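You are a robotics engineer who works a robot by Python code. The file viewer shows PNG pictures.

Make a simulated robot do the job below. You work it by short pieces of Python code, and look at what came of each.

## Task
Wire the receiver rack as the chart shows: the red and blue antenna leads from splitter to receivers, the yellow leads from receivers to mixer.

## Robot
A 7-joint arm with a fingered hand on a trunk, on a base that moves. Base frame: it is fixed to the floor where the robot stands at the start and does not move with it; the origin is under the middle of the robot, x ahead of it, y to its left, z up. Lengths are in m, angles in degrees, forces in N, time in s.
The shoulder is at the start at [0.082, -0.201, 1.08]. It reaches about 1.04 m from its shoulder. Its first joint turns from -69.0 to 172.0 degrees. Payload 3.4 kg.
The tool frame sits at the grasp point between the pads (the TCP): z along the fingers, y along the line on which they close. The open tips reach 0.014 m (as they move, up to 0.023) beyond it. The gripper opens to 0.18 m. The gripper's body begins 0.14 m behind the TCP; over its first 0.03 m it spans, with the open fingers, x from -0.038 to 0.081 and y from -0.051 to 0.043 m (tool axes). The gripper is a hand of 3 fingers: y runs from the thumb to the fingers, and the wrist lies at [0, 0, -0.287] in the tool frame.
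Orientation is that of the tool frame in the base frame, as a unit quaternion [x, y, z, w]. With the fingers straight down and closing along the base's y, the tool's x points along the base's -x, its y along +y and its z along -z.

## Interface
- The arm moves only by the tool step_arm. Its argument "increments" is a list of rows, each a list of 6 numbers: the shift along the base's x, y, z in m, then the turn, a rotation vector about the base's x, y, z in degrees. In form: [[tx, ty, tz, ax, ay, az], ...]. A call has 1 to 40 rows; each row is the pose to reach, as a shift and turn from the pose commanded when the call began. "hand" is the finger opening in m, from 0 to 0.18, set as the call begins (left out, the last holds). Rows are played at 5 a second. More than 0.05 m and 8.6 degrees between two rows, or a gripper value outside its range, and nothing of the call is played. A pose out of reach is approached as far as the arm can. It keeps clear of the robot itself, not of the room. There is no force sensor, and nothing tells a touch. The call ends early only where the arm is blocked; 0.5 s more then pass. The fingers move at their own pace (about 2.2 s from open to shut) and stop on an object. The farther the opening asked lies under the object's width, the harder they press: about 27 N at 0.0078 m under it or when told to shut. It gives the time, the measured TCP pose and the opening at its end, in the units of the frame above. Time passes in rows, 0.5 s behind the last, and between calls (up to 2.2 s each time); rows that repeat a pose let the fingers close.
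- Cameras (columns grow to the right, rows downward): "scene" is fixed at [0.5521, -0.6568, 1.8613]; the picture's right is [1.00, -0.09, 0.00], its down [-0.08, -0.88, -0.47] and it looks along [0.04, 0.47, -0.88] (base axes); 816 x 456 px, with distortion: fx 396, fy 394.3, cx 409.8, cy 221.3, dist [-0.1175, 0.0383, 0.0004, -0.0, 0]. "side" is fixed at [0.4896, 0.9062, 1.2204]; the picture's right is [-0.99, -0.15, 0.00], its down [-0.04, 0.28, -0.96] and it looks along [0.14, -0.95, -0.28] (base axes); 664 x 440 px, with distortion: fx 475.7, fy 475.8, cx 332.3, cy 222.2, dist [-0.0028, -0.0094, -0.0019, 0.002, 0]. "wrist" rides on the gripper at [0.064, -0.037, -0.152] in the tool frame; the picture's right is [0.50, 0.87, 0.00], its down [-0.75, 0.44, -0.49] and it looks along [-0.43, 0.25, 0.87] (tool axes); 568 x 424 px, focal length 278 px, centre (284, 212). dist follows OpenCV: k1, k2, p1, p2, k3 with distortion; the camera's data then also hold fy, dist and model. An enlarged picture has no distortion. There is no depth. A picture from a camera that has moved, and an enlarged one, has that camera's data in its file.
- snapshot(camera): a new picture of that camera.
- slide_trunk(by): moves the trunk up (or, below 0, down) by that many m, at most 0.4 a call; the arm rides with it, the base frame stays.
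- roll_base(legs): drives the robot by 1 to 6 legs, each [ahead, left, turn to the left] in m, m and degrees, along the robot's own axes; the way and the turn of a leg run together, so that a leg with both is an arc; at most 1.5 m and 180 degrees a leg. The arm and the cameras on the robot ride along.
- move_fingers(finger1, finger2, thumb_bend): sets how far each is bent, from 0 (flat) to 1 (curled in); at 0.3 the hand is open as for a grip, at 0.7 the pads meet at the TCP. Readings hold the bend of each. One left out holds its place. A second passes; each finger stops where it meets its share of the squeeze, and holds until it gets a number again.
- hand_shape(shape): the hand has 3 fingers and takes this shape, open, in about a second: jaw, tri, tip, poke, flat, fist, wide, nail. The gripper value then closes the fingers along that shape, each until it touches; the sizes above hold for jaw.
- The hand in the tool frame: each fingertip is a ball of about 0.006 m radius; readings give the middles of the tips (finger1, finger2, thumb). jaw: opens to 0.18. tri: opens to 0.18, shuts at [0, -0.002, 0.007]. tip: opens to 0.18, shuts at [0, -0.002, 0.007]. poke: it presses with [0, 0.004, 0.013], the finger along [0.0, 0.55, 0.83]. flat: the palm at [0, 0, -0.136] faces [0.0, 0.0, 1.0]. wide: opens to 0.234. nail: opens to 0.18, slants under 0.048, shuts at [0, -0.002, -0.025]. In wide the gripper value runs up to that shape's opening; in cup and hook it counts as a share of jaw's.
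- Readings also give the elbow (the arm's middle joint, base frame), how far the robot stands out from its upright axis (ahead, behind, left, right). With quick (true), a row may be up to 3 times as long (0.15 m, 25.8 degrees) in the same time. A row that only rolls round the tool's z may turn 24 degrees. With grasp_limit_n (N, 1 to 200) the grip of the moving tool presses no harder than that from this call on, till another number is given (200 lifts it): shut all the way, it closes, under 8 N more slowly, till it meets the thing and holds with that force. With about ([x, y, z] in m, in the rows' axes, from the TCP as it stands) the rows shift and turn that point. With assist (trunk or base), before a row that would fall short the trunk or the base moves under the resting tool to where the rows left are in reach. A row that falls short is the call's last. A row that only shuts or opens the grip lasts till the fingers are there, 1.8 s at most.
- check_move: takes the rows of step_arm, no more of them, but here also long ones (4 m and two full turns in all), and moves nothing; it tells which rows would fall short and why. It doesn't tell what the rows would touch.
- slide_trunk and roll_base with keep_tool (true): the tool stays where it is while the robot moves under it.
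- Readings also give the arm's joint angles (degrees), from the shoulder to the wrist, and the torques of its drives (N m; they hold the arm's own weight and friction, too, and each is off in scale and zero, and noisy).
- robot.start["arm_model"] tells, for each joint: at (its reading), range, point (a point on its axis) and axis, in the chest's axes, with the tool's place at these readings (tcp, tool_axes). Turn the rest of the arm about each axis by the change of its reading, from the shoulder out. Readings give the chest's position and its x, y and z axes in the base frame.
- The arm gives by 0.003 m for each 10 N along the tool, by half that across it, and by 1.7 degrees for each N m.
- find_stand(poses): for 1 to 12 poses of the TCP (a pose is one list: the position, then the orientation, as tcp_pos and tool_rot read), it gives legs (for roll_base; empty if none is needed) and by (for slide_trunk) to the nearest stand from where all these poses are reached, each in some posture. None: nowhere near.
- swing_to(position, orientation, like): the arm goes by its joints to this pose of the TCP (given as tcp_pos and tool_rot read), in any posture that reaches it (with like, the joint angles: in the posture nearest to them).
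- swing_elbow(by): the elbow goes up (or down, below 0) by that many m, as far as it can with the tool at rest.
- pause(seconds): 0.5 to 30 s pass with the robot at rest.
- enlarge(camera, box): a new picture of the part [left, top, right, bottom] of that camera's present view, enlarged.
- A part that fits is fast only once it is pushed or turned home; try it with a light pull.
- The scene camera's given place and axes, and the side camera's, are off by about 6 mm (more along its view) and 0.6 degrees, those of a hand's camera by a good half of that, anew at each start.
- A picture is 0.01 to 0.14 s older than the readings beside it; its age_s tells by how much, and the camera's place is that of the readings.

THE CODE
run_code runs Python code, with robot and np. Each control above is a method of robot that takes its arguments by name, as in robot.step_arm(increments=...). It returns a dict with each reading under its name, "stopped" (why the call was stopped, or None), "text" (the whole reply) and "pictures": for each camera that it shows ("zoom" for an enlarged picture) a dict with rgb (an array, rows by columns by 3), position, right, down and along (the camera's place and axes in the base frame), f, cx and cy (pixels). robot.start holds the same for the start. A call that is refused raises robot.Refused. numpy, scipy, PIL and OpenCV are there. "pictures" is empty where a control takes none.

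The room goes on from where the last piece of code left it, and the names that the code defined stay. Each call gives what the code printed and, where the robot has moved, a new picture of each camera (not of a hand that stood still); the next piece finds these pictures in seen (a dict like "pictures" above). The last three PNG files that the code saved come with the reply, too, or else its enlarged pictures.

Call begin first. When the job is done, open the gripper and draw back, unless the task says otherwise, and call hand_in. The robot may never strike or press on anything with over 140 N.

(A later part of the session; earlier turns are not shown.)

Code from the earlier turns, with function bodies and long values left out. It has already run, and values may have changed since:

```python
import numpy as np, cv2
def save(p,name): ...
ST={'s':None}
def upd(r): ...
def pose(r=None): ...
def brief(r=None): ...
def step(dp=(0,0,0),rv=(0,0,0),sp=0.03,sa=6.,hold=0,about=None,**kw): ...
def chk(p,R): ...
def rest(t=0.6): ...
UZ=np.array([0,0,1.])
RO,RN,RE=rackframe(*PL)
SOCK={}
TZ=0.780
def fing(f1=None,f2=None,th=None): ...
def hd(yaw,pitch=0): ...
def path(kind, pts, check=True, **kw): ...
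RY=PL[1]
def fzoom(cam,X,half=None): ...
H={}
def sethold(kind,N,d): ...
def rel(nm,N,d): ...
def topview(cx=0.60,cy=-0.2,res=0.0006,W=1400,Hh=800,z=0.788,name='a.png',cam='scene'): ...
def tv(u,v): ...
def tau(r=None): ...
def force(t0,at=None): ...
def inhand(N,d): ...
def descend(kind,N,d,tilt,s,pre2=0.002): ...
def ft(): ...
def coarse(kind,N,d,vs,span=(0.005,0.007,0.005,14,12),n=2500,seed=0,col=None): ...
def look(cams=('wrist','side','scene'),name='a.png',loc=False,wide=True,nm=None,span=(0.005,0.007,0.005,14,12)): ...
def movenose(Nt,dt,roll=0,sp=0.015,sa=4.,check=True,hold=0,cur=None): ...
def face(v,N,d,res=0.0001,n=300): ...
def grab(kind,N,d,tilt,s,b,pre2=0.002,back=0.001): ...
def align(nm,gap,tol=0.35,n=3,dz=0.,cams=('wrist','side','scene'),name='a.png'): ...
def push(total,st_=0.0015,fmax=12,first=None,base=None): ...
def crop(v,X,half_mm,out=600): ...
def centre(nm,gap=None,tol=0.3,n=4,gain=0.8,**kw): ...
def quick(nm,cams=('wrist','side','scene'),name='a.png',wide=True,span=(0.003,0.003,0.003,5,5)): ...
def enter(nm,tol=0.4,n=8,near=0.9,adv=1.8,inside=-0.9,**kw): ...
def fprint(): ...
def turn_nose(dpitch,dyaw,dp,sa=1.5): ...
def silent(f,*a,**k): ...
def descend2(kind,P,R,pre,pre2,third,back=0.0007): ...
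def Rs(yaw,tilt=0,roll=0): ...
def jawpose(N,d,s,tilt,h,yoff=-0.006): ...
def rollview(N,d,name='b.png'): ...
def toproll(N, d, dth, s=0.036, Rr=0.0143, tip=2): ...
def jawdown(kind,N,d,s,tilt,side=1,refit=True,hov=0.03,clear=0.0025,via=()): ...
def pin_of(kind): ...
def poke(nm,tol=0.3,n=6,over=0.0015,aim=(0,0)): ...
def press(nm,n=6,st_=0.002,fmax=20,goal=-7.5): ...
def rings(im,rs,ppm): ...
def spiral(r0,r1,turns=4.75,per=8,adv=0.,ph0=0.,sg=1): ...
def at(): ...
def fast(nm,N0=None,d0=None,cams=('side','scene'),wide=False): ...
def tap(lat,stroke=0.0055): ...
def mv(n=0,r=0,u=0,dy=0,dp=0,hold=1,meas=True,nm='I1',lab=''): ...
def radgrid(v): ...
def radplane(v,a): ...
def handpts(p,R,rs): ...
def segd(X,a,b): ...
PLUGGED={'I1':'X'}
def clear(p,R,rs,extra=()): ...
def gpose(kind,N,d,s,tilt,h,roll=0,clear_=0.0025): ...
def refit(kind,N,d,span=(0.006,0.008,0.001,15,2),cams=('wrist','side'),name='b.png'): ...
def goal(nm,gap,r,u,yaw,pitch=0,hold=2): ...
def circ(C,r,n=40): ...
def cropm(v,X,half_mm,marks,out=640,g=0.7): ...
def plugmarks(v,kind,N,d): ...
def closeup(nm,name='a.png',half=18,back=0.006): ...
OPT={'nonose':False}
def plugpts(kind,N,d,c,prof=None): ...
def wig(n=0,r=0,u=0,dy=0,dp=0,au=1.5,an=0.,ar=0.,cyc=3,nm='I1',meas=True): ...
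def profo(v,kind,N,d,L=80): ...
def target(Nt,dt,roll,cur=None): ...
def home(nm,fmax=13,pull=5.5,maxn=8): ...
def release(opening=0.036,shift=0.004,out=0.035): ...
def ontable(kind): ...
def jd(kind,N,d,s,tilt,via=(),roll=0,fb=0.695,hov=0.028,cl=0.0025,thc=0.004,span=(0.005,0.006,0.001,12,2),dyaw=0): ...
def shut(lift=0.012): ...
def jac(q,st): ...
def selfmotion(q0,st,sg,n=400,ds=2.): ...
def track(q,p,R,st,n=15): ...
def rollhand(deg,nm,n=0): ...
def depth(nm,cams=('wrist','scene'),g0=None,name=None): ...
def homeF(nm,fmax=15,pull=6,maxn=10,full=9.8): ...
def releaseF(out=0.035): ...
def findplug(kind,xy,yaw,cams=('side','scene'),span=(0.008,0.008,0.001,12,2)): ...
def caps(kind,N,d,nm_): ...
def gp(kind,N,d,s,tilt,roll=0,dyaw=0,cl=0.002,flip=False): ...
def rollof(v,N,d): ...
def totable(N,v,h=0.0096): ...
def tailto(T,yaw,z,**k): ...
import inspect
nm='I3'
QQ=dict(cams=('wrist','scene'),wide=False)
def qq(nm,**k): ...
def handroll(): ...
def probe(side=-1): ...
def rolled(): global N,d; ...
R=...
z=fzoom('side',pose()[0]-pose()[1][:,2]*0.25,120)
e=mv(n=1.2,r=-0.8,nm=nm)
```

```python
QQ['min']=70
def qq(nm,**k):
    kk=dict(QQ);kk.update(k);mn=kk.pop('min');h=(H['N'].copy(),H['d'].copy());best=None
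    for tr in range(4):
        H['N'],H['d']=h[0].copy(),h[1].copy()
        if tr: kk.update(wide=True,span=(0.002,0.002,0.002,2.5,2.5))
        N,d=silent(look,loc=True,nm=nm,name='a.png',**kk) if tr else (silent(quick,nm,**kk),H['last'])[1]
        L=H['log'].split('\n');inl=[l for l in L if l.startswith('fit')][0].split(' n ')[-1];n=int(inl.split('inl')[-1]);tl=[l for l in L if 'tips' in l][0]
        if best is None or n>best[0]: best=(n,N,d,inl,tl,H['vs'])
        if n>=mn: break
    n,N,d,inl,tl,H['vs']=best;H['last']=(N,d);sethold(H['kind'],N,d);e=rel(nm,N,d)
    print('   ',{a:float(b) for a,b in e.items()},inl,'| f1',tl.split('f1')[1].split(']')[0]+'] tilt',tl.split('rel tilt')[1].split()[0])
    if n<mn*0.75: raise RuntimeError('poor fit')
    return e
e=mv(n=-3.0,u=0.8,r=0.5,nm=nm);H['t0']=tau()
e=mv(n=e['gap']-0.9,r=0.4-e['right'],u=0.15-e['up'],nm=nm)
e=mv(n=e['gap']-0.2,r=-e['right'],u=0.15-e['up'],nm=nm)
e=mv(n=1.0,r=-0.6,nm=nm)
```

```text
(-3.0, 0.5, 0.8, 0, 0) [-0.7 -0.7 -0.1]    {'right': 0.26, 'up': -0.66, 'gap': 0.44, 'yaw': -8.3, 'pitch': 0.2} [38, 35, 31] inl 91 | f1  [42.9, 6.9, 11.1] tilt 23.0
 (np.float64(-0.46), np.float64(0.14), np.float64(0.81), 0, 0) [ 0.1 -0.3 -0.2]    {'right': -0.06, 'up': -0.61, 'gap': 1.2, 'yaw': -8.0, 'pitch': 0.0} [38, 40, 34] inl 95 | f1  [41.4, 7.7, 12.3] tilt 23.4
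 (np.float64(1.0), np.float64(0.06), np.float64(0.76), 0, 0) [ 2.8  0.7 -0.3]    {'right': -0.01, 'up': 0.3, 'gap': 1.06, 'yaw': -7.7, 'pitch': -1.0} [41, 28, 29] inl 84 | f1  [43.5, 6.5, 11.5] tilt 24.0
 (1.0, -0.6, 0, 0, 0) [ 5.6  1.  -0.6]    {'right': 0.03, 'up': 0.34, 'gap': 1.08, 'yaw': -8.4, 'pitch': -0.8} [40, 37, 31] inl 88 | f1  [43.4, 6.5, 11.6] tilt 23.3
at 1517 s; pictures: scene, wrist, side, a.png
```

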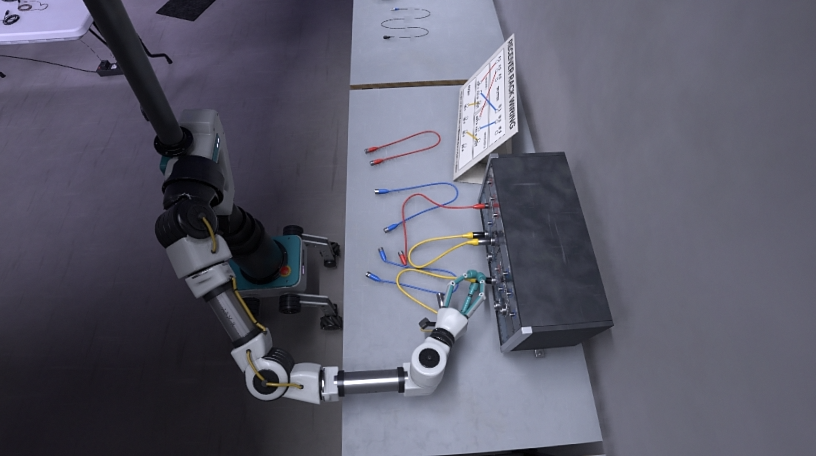

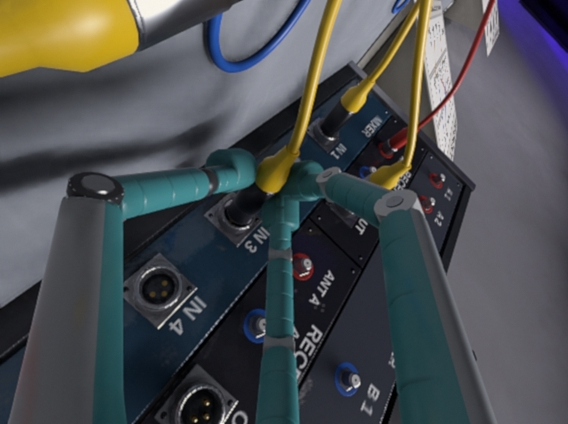

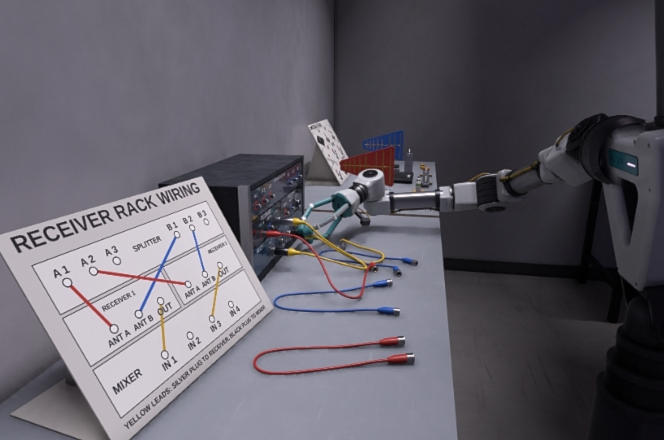

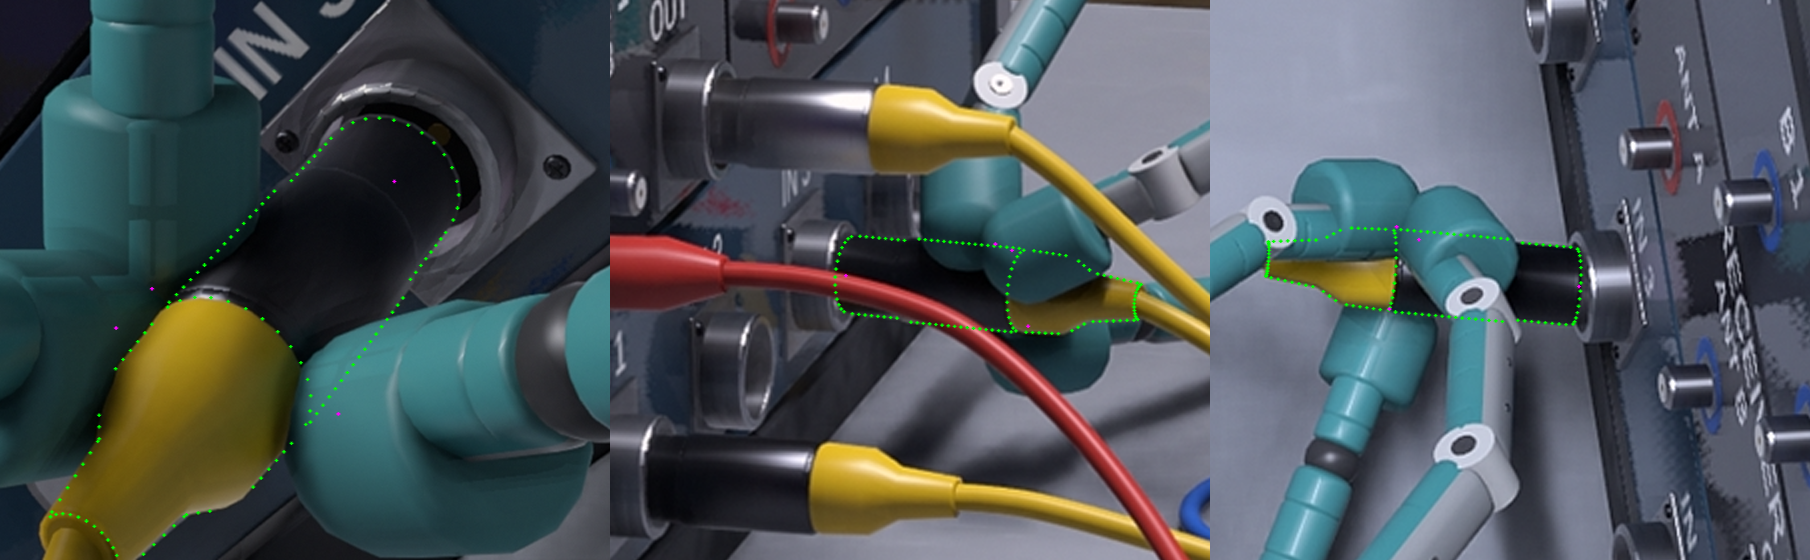

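```python
e=mv(n=-4.5,r=1.0,nm=nm)
e=goal(nm,3.5,1.2,-0.3,-15);H['t0']=tau()
e=mv(n=e['gap']-2.0,r=1.3-e['right'],u=-0.3-e['up'],nm=nm)
e=mv(n=e['gap']-0.8,r=1.0-e['right'],u=-0.3-e['up'],nm=nm)
e=mv(n=e['gap']-0.3,r=-1.0-e['right'],nm=nm)
e=mv(n=1.3,nm=nm)
```

```text
(-4.5, 1.0, 0, 0, 0) [-0.3 -0.7 -0.2]    {'right': 0.49, 'up': 0.61, 'gap': 3.77, 'yaw': -7.8, 'pitch': -0.4} [44, 39, 38] inl 105 | f1  [43.5, 6.3, 11.6] tilt 23.7
goal (3.5, 1.2, -0.3, -15)    {'right': 1.76, 'up': -0.44, 'gap': 3.72, 'yaw': -15.3, 'pitch': 0.5} [41, 43, 42] inl 115 | f1  [42.7, 6.8, 11.5] tilt 23.5
 (np.float64(1.7200000000000002), np.float64(-0.45999999999999996), np.float64(0.14), 0, 0) [0.5 0.5 0. ]    {'right': 0.77, 'up': -0.47, 'gap': 1.76, 'yaw': -15.3, 'pitch': 0.3} [40, 42, 35] inl 101 | f1  [43.7, 6.7, 12.8] tilt 23.6
 (np.float64(0.96), np.float64(0.22999999999999998), np.float64(0.16999999999999998), 0, 0) [0.9 0.6 0.1]    {'right': 0.66, 'up': -0.29, 'gap': 0.67, 'yaw': -15.2, 'pitch': 0.2} [40, 41, 35] inl 97 | f1  [42.4, 5.9, 12.5] tilt 23.6
 (np.float64(0.37000000000000005), np.float64(-1.6600000000000001), 0, 0, 0) [1.7 1.1 0.1]    {'right': 0.07, 'up': -0.19, 'gap': 0.49, 'yaw': -15.8, 'pitch': 0.1} [40, 47, 31] inl 100 | f1  [42.9, 6.4, 12.2] tilt 23.1
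 (1.3, 0, 0, 0, 0) [1.7 1.  0.2]    {'right': 0.46, 'up': -0.01, 'gap': -0.55, 'yaw': -16.5, 'pitch': 0.8} [40, 32, 32] inl 92 | f1  [43.0, 5.8, 11.9] tilt 22.3
at 1526 s; pictures: scene, wrist, side, a.png
```

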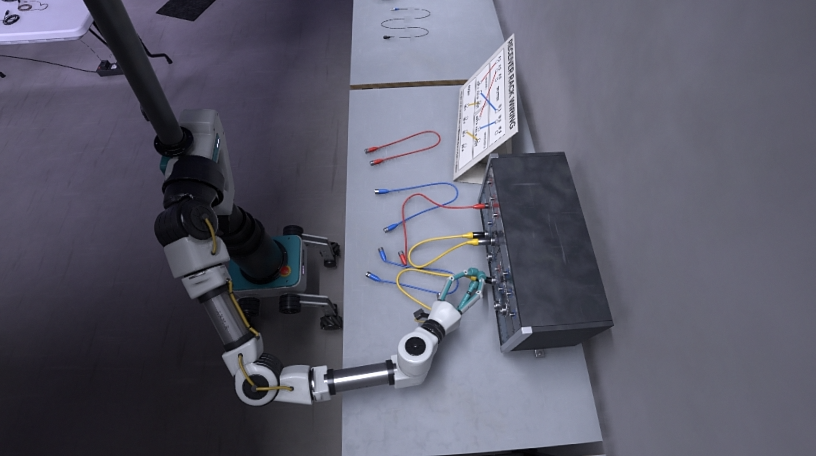

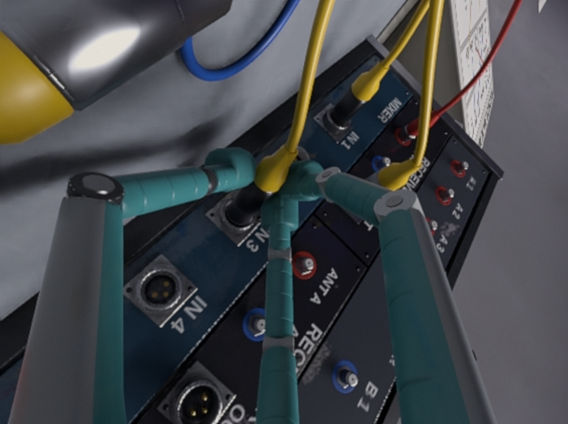

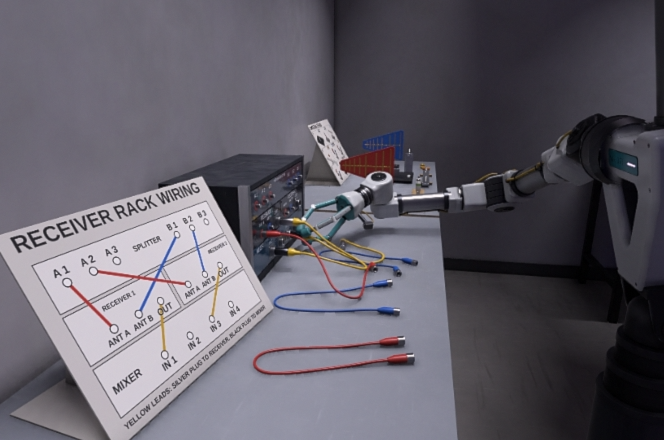

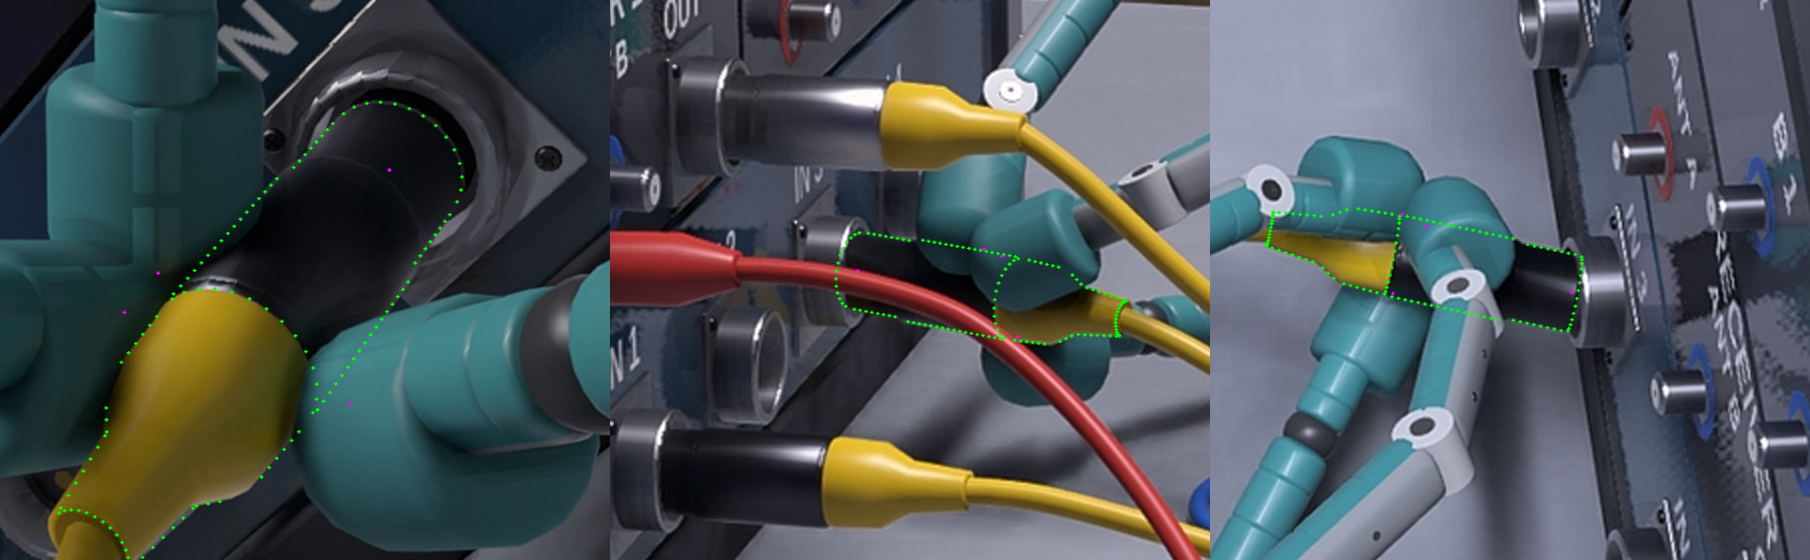

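```python
e=mv(n=0.8,r=-0.4,dy=5,nm=nm)
e=mv(n=0.6,r=-0.2,dy=4,nm=nm)
e=mv(n=0.8,dy=3,nm=nm)
e=mv(n=1.0,dy=3,r=0.5,nm=nm)
closeup(nm,'b.png')
```

```text
(0.8, -0.4, 0, 5, 0) [ 0.8  1.6 -0.7]    {'right': 0.32, 'up': -0.05, 'gap': -1.17, 'yaw': -12.3, 'pitch': 0.8} [37, 29, 25] inl 76 | f1  [42.9, 7.5, 13.1] tilt 21.6
 (0.6, -0.2, 0, 4, 0) [ 0.9  2.9 -0.4]    {'right': 0.15, 'up': -0.26, 'gap': -1.33, 'yaw': -9.4, 'pitch': -0.0} [36, 35, 24] inl 78 | f1  [43.6, 6.6, 12.6] tilt 20.9
 (0.8, 0, 0, 3, 0) [ 1.4  3.3 -0.5]    {'right': 0.13, 'up': -0.23, 'gap': -2.57, 'yaw': -5.8, 'pitch': -0.0} [42, 25, 24] inl 76 | f1  [42.9, 7.0, 12.6] tilt 21.4
 (1.0, 0.5, 0, 3, 0) [ 1.1  3.5 -1. ]    {'right': 0.14, 'up': 0.23, 'gap': -3.65, 'yaw': -2.3, 'pitch': 0.4} [35, 27, 23] inl 77 | f1  [43.8, 6.6, 11.9] tilt 21.9
at 1533 s; pictures: scene, wrist, side, a.png, b.png
```

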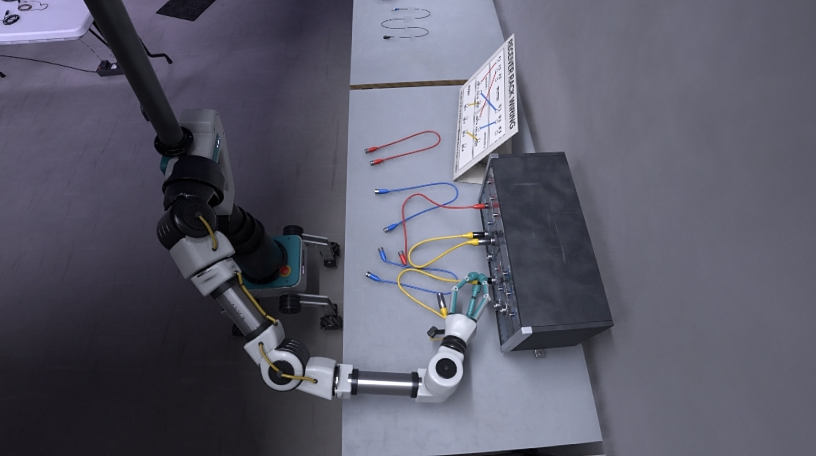

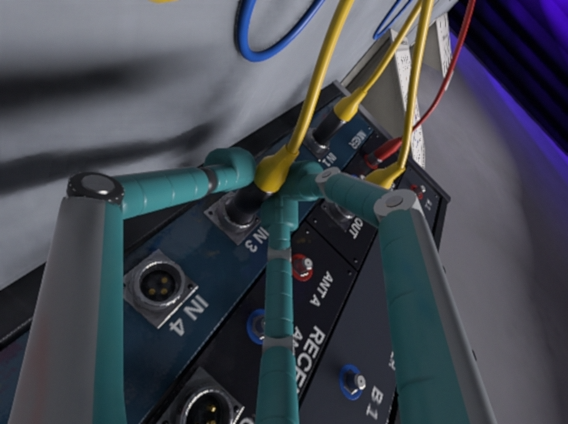

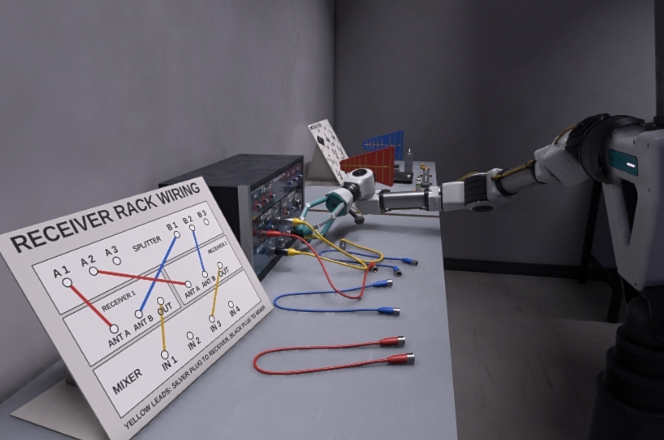

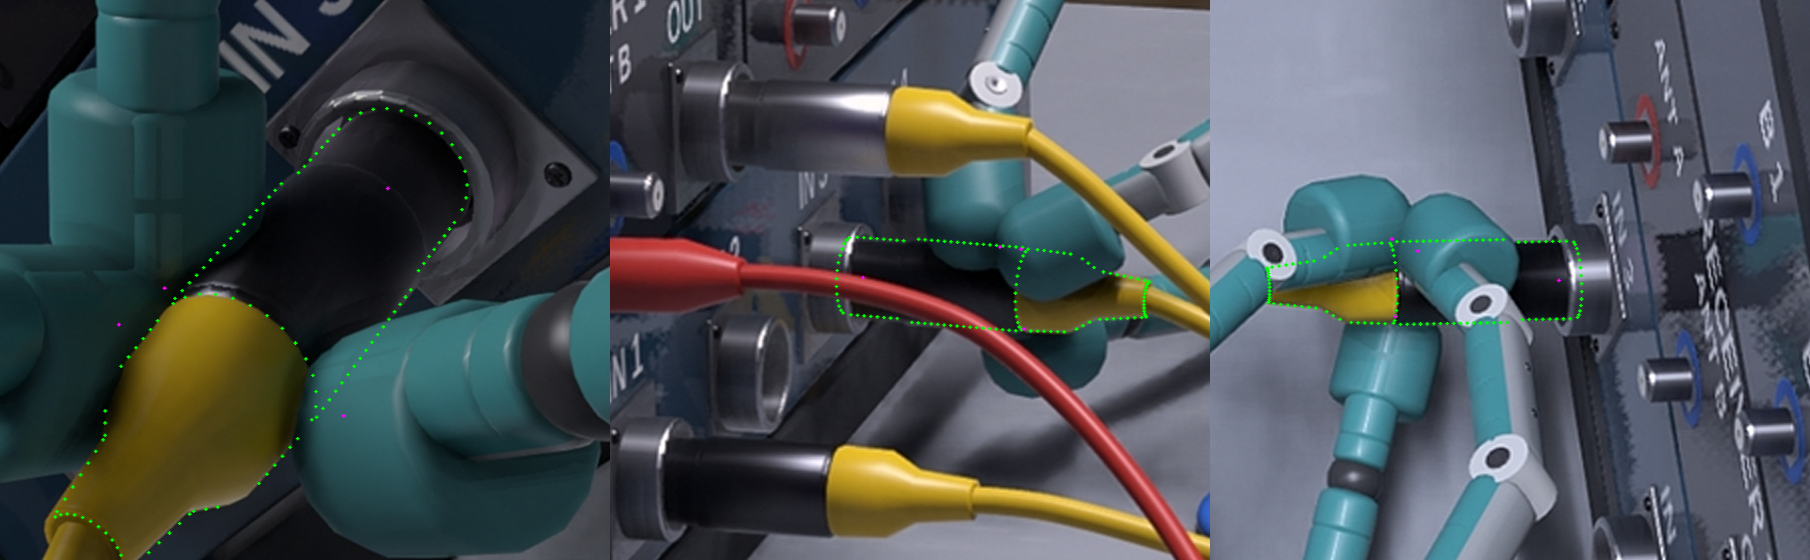

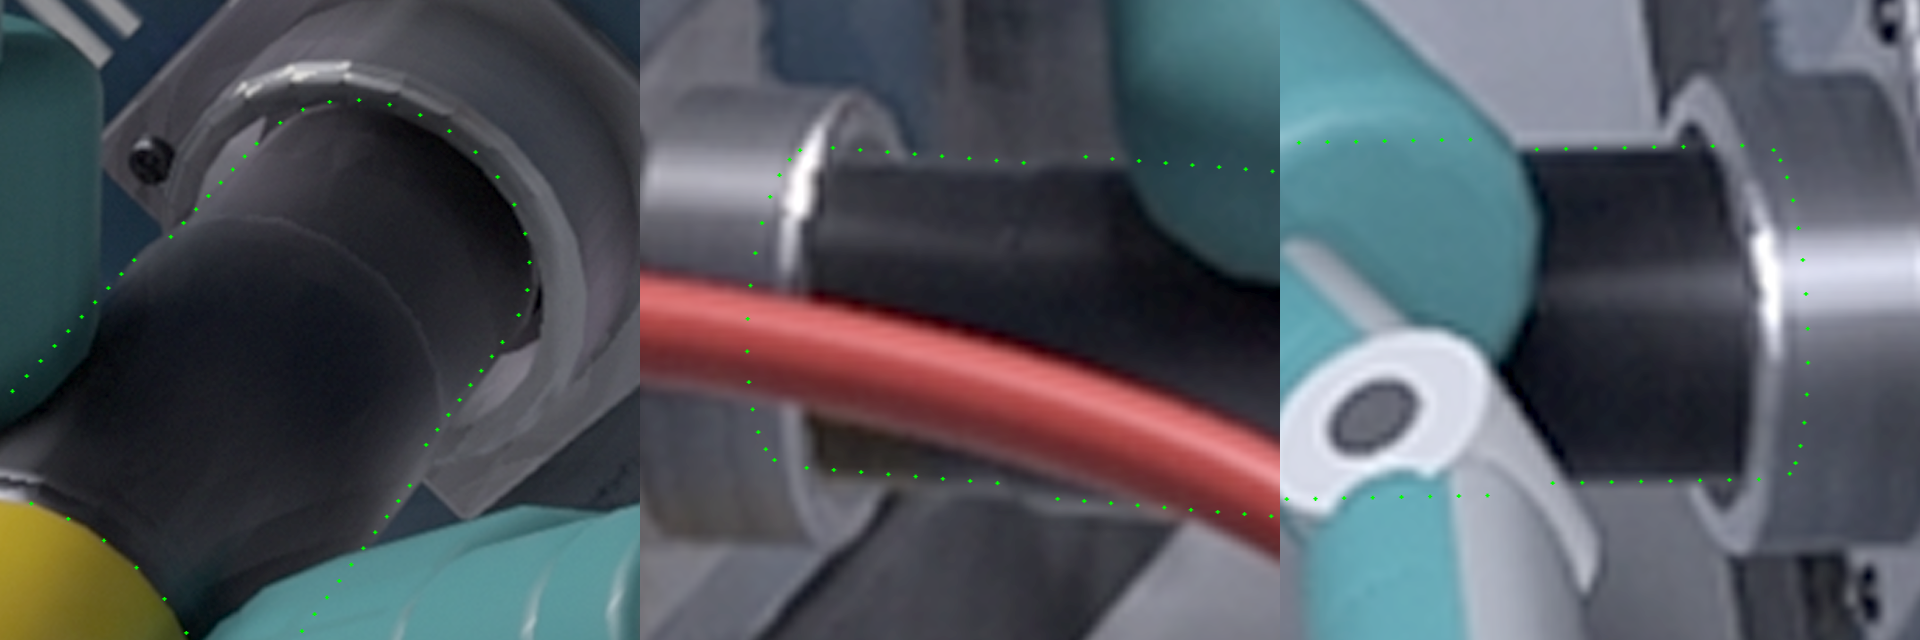

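```python
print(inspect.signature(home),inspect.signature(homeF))
OPT['nonose']=True
e=mv(n=0.5,dy=1,r=1.5,nm=nm)
H['t0']=tau()
ok=home(nm);brief()
```

```text
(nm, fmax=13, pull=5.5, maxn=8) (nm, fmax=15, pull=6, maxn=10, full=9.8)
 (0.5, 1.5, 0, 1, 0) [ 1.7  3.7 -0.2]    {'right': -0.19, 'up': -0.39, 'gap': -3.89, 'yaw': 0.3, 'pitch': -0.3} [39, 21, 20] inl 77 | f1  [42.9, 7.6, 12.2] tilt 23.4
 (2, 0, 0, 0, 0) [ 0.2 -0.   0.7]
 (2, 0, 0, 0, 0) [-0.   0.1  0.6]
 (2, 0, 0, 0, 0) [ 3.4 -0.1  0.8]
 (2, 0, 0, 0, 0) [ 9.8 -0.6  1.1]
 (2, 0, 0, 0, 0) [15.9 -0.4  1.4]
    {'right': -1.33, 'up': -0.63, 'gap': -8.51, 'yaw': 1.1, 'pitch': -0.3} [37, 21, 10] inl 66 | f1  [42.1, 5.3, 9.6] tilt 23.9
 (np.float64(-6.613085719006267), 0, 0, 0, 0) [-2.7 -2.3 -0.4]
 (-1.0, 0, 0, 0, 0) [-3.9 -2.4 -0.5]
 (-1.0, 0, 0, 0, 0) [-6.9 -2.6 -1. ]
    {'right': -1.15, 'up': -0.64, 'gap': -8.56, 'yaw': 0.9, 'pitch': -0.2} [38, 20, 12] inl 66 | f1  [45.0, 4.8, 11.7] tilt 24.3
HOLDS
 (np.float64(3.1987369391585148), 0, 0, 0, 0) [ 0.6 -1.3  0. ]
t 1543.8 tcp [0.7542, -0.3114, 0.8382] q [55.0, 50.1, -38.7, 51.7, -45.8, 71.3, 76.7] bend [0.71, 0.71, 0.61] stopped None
at 1544 s; pictures: scene, wrist, side, a.png
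```

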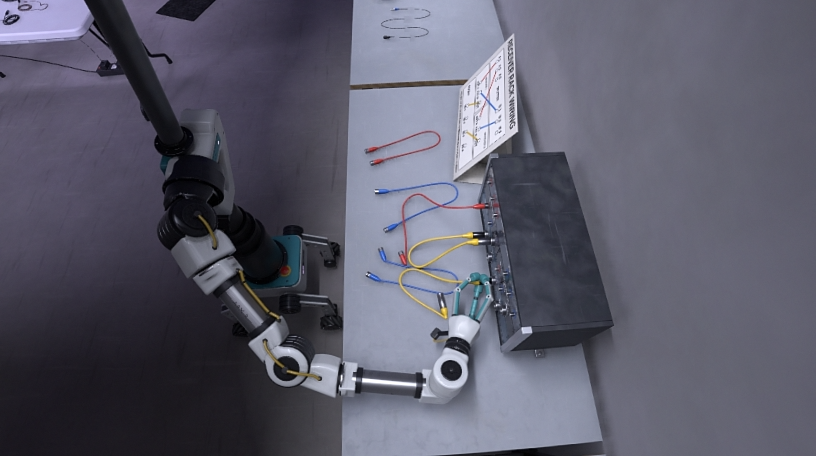

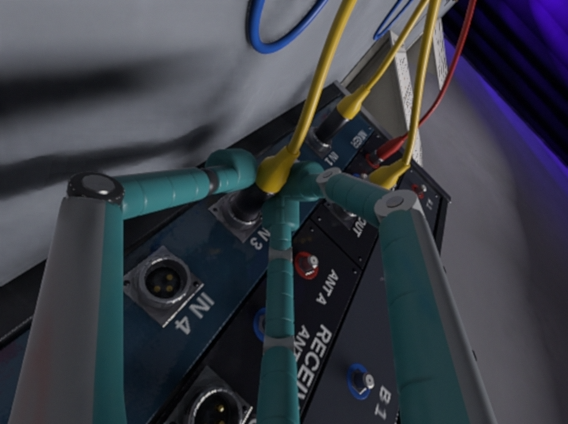

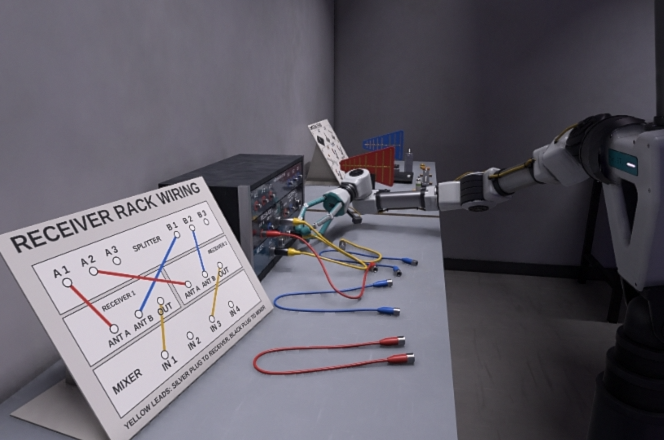

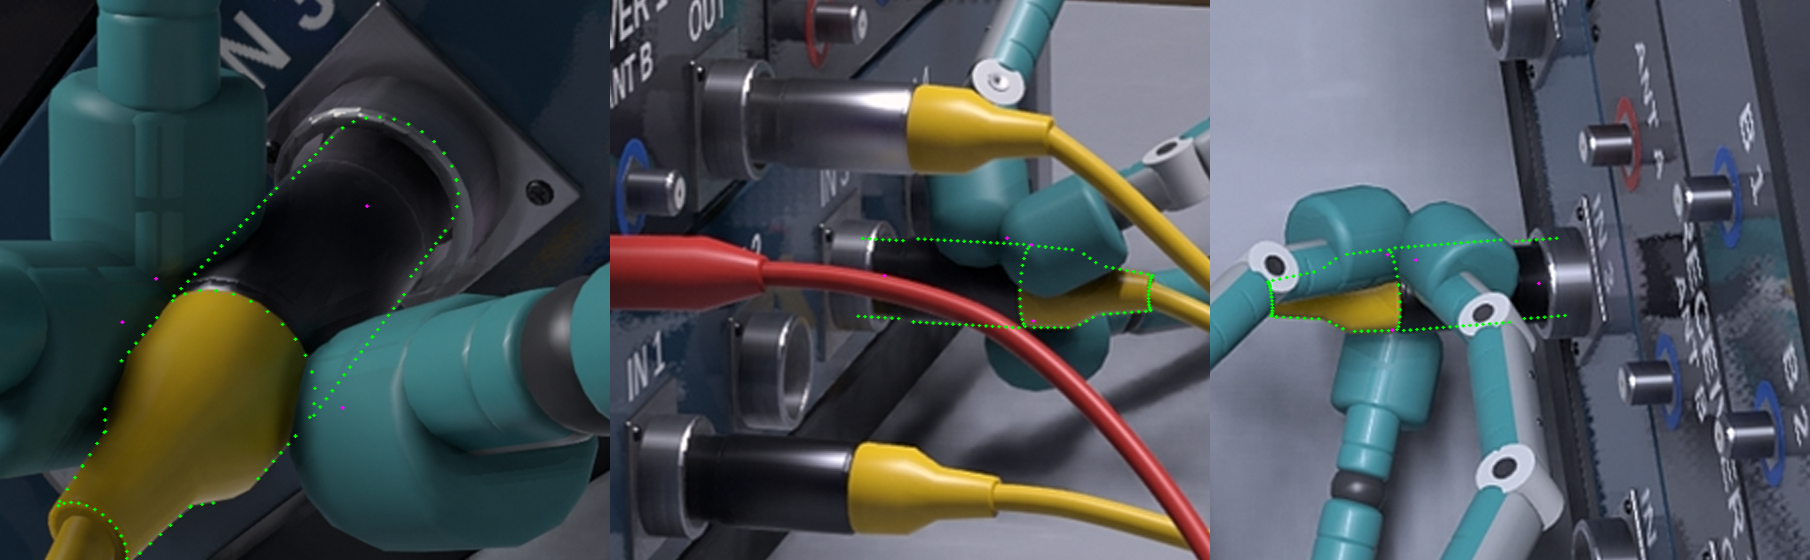

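```python
PLUGGED.add('I3')
fing(0.69,0.69,0.59);ft();fprint();p,R=pose()
step(R[:,1]*0.001-RN*0.001,sp=0.002,hold=1);fprint()
step(-R[:,2]*0.02,sp=0.005);fprint()
step(-R[:,2]*0.03+UZ*0.01,sp=0.008);fprint()
print(path('0',[(np.array([0.66,-0.43,0.93]),Rs(0,20,25))],sp=0.015,sa=4) is not None);brief()
r=upd(robot.slide_trunk(by=0.13,keep_tool=True));brief()
path('0',[(np.array([0.60,-0.55,0.98]),Rs(30,15,0))]);rest();brief()
print('I3',depth('I3',cams=('side','scene')))
im=topview(0.62,-0.30,0.0005,1300,800,name='a.png')
```

```text
Traceback (most recent call last):
  File "code217", line 1, in <module>
    PLUGGED.add('I3')
    ^^^^^^^^^^^
AttributeError: 'dict' object has no attribute 'add'
at 1544 s; pictures: none, as the robot has not moved
```

```python
print(PLUGGED);PLUGGED=set(PLUGGED)|{'I3'}
fing(0.69,0.69,0.59);ft();fprint();p,R=pose()
step(R[:,1]*0.001-RN*0.001,sp=0.002,hold=1);fprint()
step(-R[:,2]*0.02,sp=0.005);fprint()
step(-R[:,2]*0.03+UZ*0.01,sp=0.008);fprint()
print(path('0',[(np.array([0.68,-0.43,0.92]),Rs(0,20,25))],sp=0.015,sa=4) is not None);brief()
r=upd(robot.slide_trunk(by=0.13,keep_tool=True));brief()
path('0',[(np.array([0.60,-0.55,0.98]),Rs(30,15,0))]);rest();brief()
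print('I3',depth('I3',cams=('side','scene')))
im=topview(0.62,-0.30,0.0005,1300,800,name='a.png')
```

```text
{'I1': 'X', 'R1O': 'X', 'R1A': 'F'}
  t 1545.2 [0.69, 0.69, 0.59] [[6.2, 4.2, 9.0], [-7.2, 4.3, 8.5], [0.1, -27.9, 6.3]] pair 32.8 h [59.  61.8 31. ]
   F(back,right,up) [ 0.1 -0.2  1.6] [[0.0062, 0.0042, 0.009], [0.0001, -0.0279, 0.0063]]
   F(back,right,up) [-0.6  0.1  0.6] [[0.0088, 0.0042, 0.0094], [0.0001, -0.0279, 0.0063]]
   F(back,right,up) [-1.3 -0.6  0.4] [[0.0076, 0.0039, 0.0073], [0.0008, -0.031, 0.007]]
   F(back,right,up) [-1.8 -1.5  0.4] [[0.0076, 0.0039, 0.0073], [0.0008, -0.031, 0.007]]
True
t 1552.5 tcp [0.6799, -0.43, 0.9195] q [79.7, 67.5, -50.3, 69.0, -80.7, 85.7, 93.3] bend [0.69, 0.69, 0.59] stopped None
t 1555.1 tcp [0.6803, -0.4296, 0.9193] q [63.7, 61.3, -55.0, 59.2, -79.7, 73.5, 84.0] bend [0.69, 0.69, 0.59] stopped None
t 1557.6 tcp [0.6019, -0.5497, 0.9811] q [74.0, 70.6, -57.7, 64.0, -93.0, 88.5, 51.7] bend [0.69, 0.69, 0.59] stopped None
I3 8.64
at 1558 s; pictures: scene, wrist, side, a.png
```

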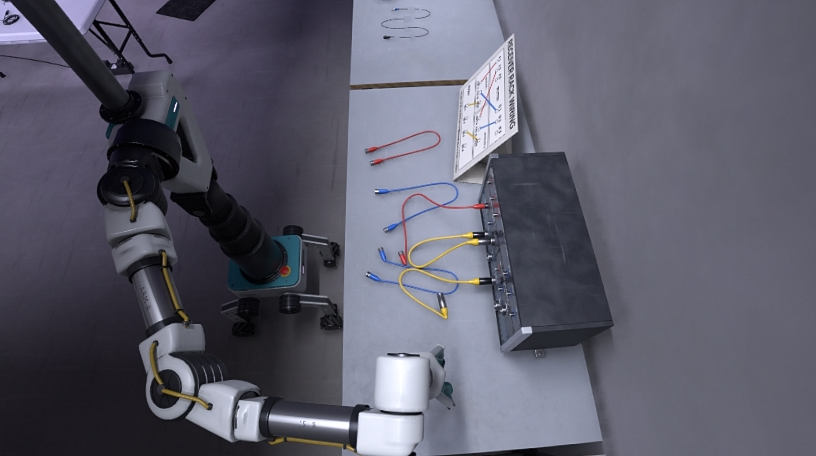

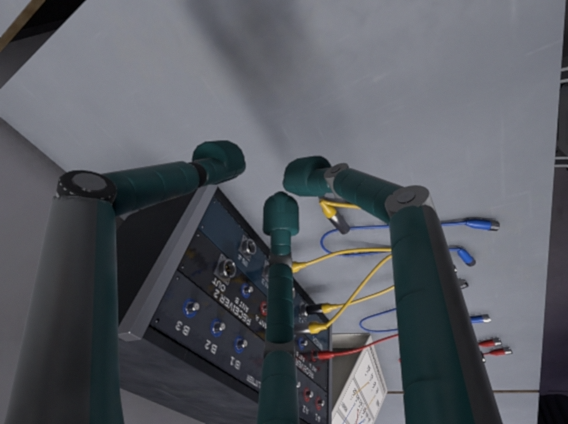

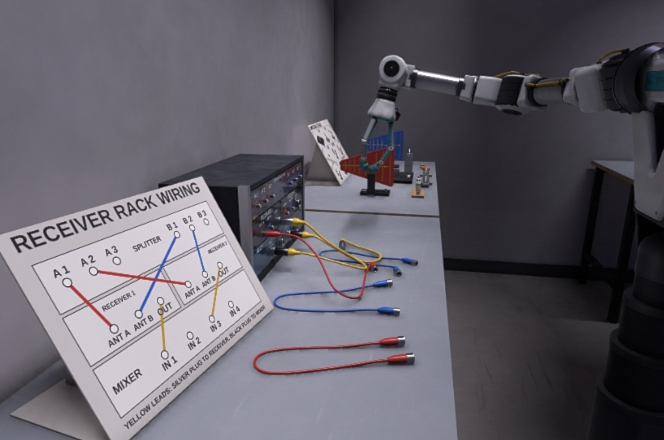

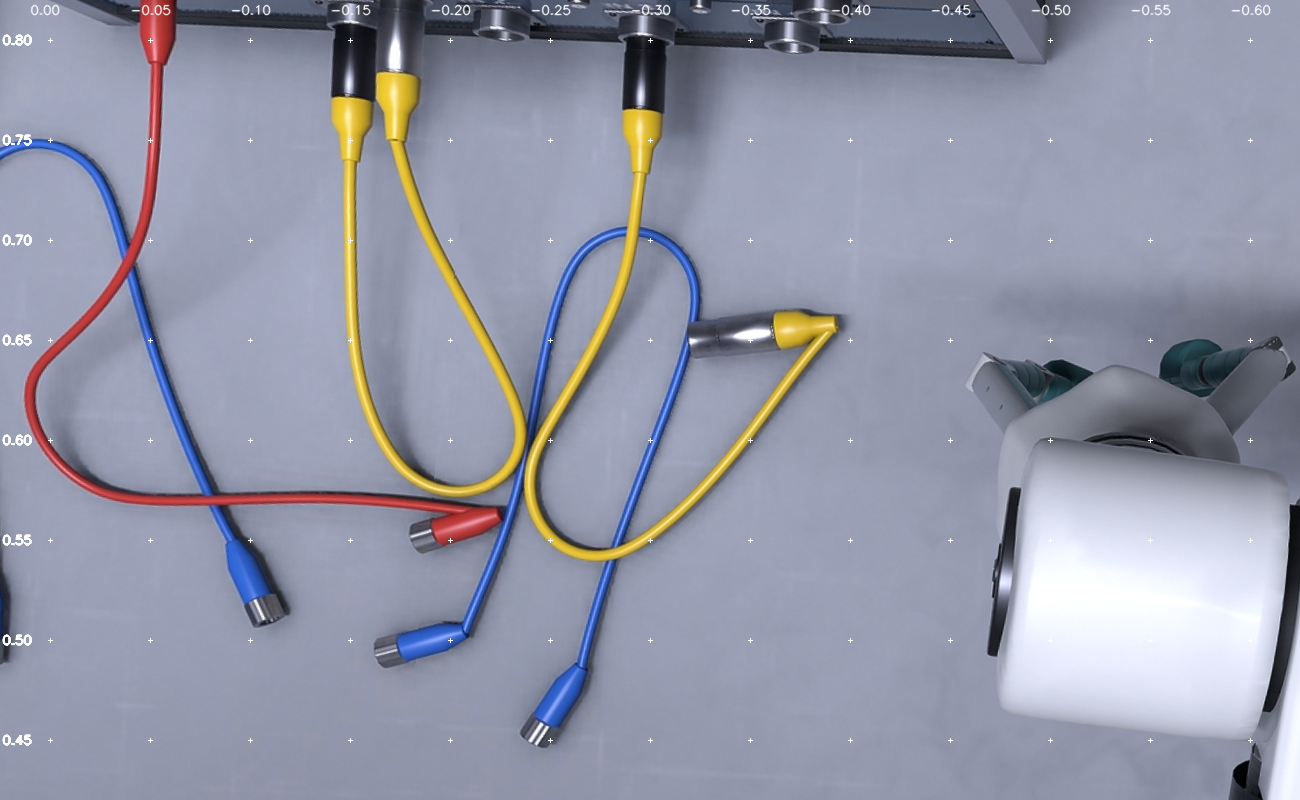

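```python
OPT['nonose']=False
N,d,vs=findplug('X',(0.649,-0.322),96);H['blk']=False;print('roll',rollof(vs[0],N,d));rollview(N,d,'c.png')
r=jd('X',N,d,0.024,20,via=[(np.array([0.64,-0.42,0.90]),Rs(80,20))],fb=0.69,hov=0.028)
```

```text
fit N [ 0.6496 -0.3217  0.7903] yaw,pitch [97.   0.8] sd [0.07 0.06 0.1  0.1  0.15] n [76, 61] inl 100
roll -66
t 1563.1 tcp [0.638, -0.3496, 0.8251] q [66.5, 47.7, -62.0, 50.2, -88.9, 88.0, -9.6] bend [0.69, 0.69, 0.57] stopped None
fit N [ 0.6519 -0.325   0.7928] yaw,pitch [96.7 -0.8] sd [0.08 0.26 0.26 0.07 0.22] n [85] inl 85
down 4.8 F [ 0.  -0.4  2. ] tips h [ 6.4 10.4  9.7]
fit N [ 0.6511 -0.3242  0.7911] yaw,pitch [97.6 -0.2] sd [0.09 0.35 0.28 0.08 0.32] n [68] inl 67
  tips (s,left,up) f1 [31.8, 17.5, -3.8] f2 [16.9, 17.7, -0.3] th [25.2, -22.9, -1.0] rel tilt 20.1 t 1570.2
at 1570 s; pictures: scene, wrist, side, c.png, b.png, a.png
```

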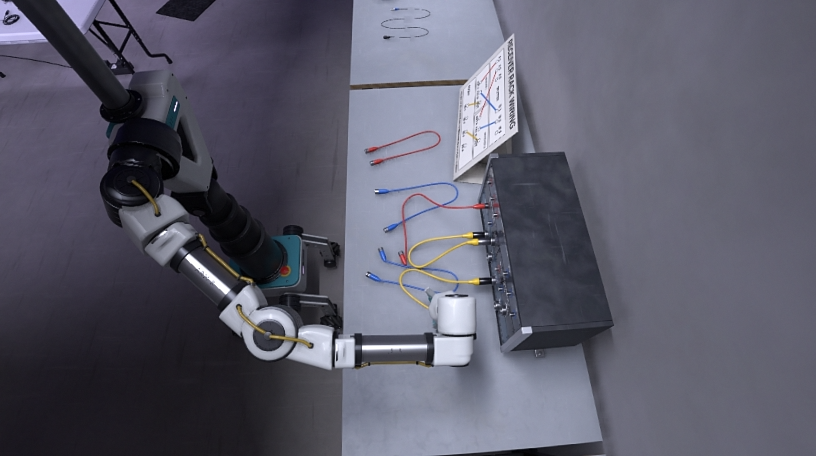

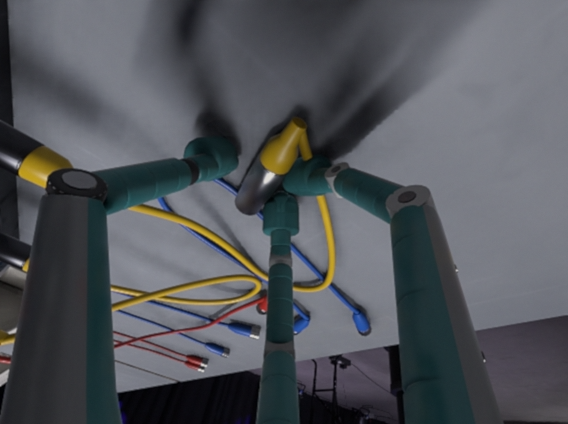

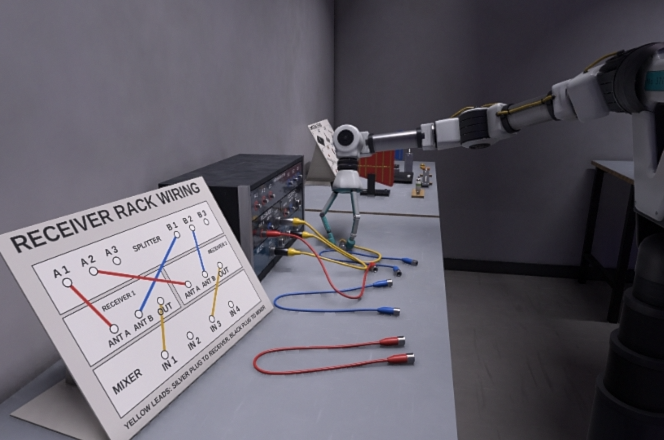

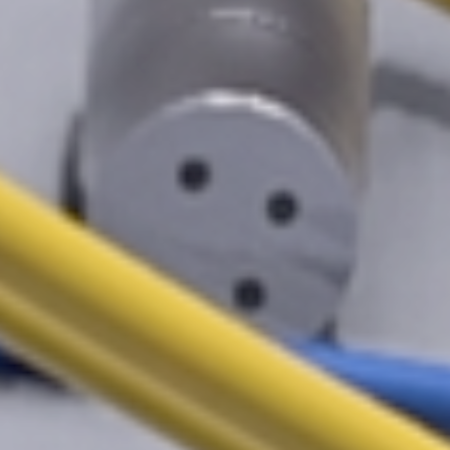

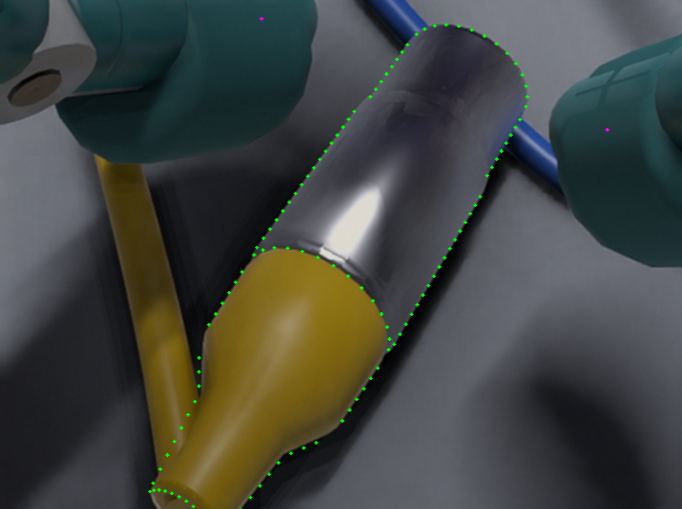

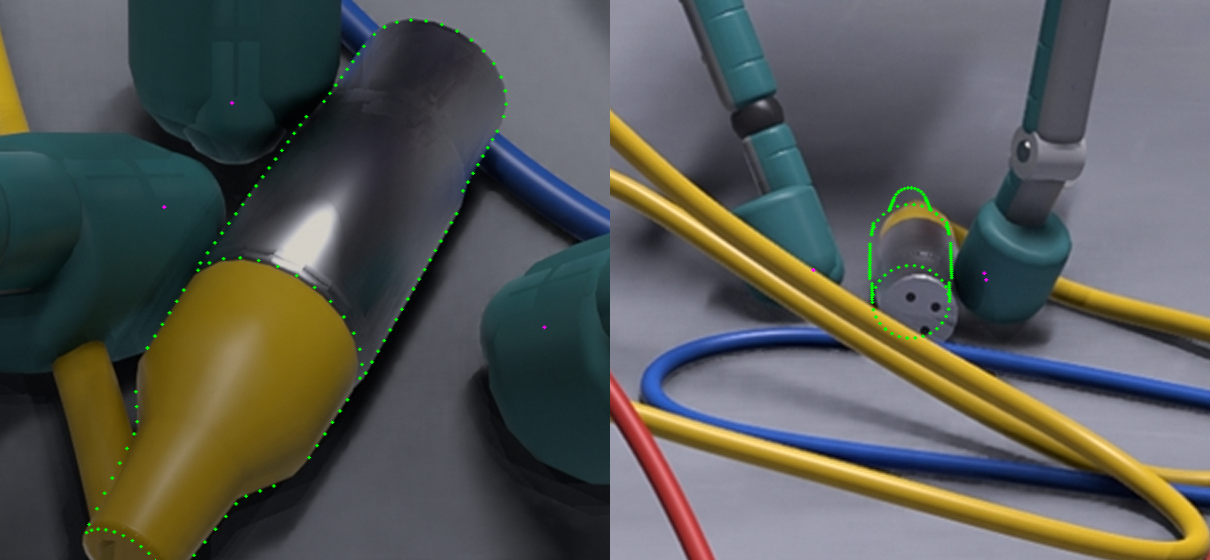

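```python
N,d=shut()
v=fzoom('side',N);print('roll',rollof(v,N,d),handroll())
tailto((0.655,-0.41),60,0.812,sp=0.008,sa=5)
tailto((0.655,-0.425),25,0.812,sp=0.008,sa=5)
tailto((0.655,-0.425),25,0.812,roll=48,sp=0.008,sa=4,hold=1);rest();brief()
N,d=look(cams=('wrist','side'),wide=True,span=(0.003,0.003,0.003,5,5));print(handroll())
```

```text
t 1573.1 [0.7, 0.71, 0.61] [[3.8, 1.3, 7.9], [-2.1, 1.0, 9.1], [0.2, -23.9, 5.5]] pair 25.6 h [ 7.3  8.2 10.8]
fit N [ 0.6505 -0.3238  0.8034] yaw,pitch [95.9  0.2] sd [0.08 0.29 0.24 0.08 0.23] n [49] inl 53
  tips (s,left,up) f1 [27.8, 13.3, -3.4] f2 [21.9, 13.1, -2.5] th [24.8, -11.8, 0.1] rel tilt 19.8 t 1575.2
  t 1575.2 [0.7, 0.71, 0.61] [[3.8, 1.3, 7.9], [-2.1, 1.0, 9.1], [0.2, -23.9, 5.5]] pair 25.6 h [19.9 20.8 23.4]
roll -78 -0.0
NOT MOVED would fall short: row 10, 11, 12, 13, 14, 15 (row 10: joint 4 at its end (1 is at the shoulder); short by 0.001 m and 3.0 degrees; the last pose is in reach with the trunk moved by -0.25 m; with assist the robot looks for a place from which the rows are in reach)
t 1580.8 tcp [0.69, -0.3968, 0.8173] q [62.1, 55.2, -60.7, 64.4, -99.6, 67.5, 67.9] bend [0.7, 0.71, 0.61] stopped None
fit N [ 0.7206 -0.3961  0.8094] yaw,pitch [24.8 -0.4] sd [0.05 0.08 0.09 0.1  0.11] n [24, 44] inl 64
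  tips (s,left,up) f1 [29.0, 13.5, -1.0] f2 [23.1, 13.3, -0.1] th [26.0, -11.7, 2.4] rel tilt 20.1 t 1580.8
0.1
at 1581 s; pictures: scene, wrist, side, a.png
```

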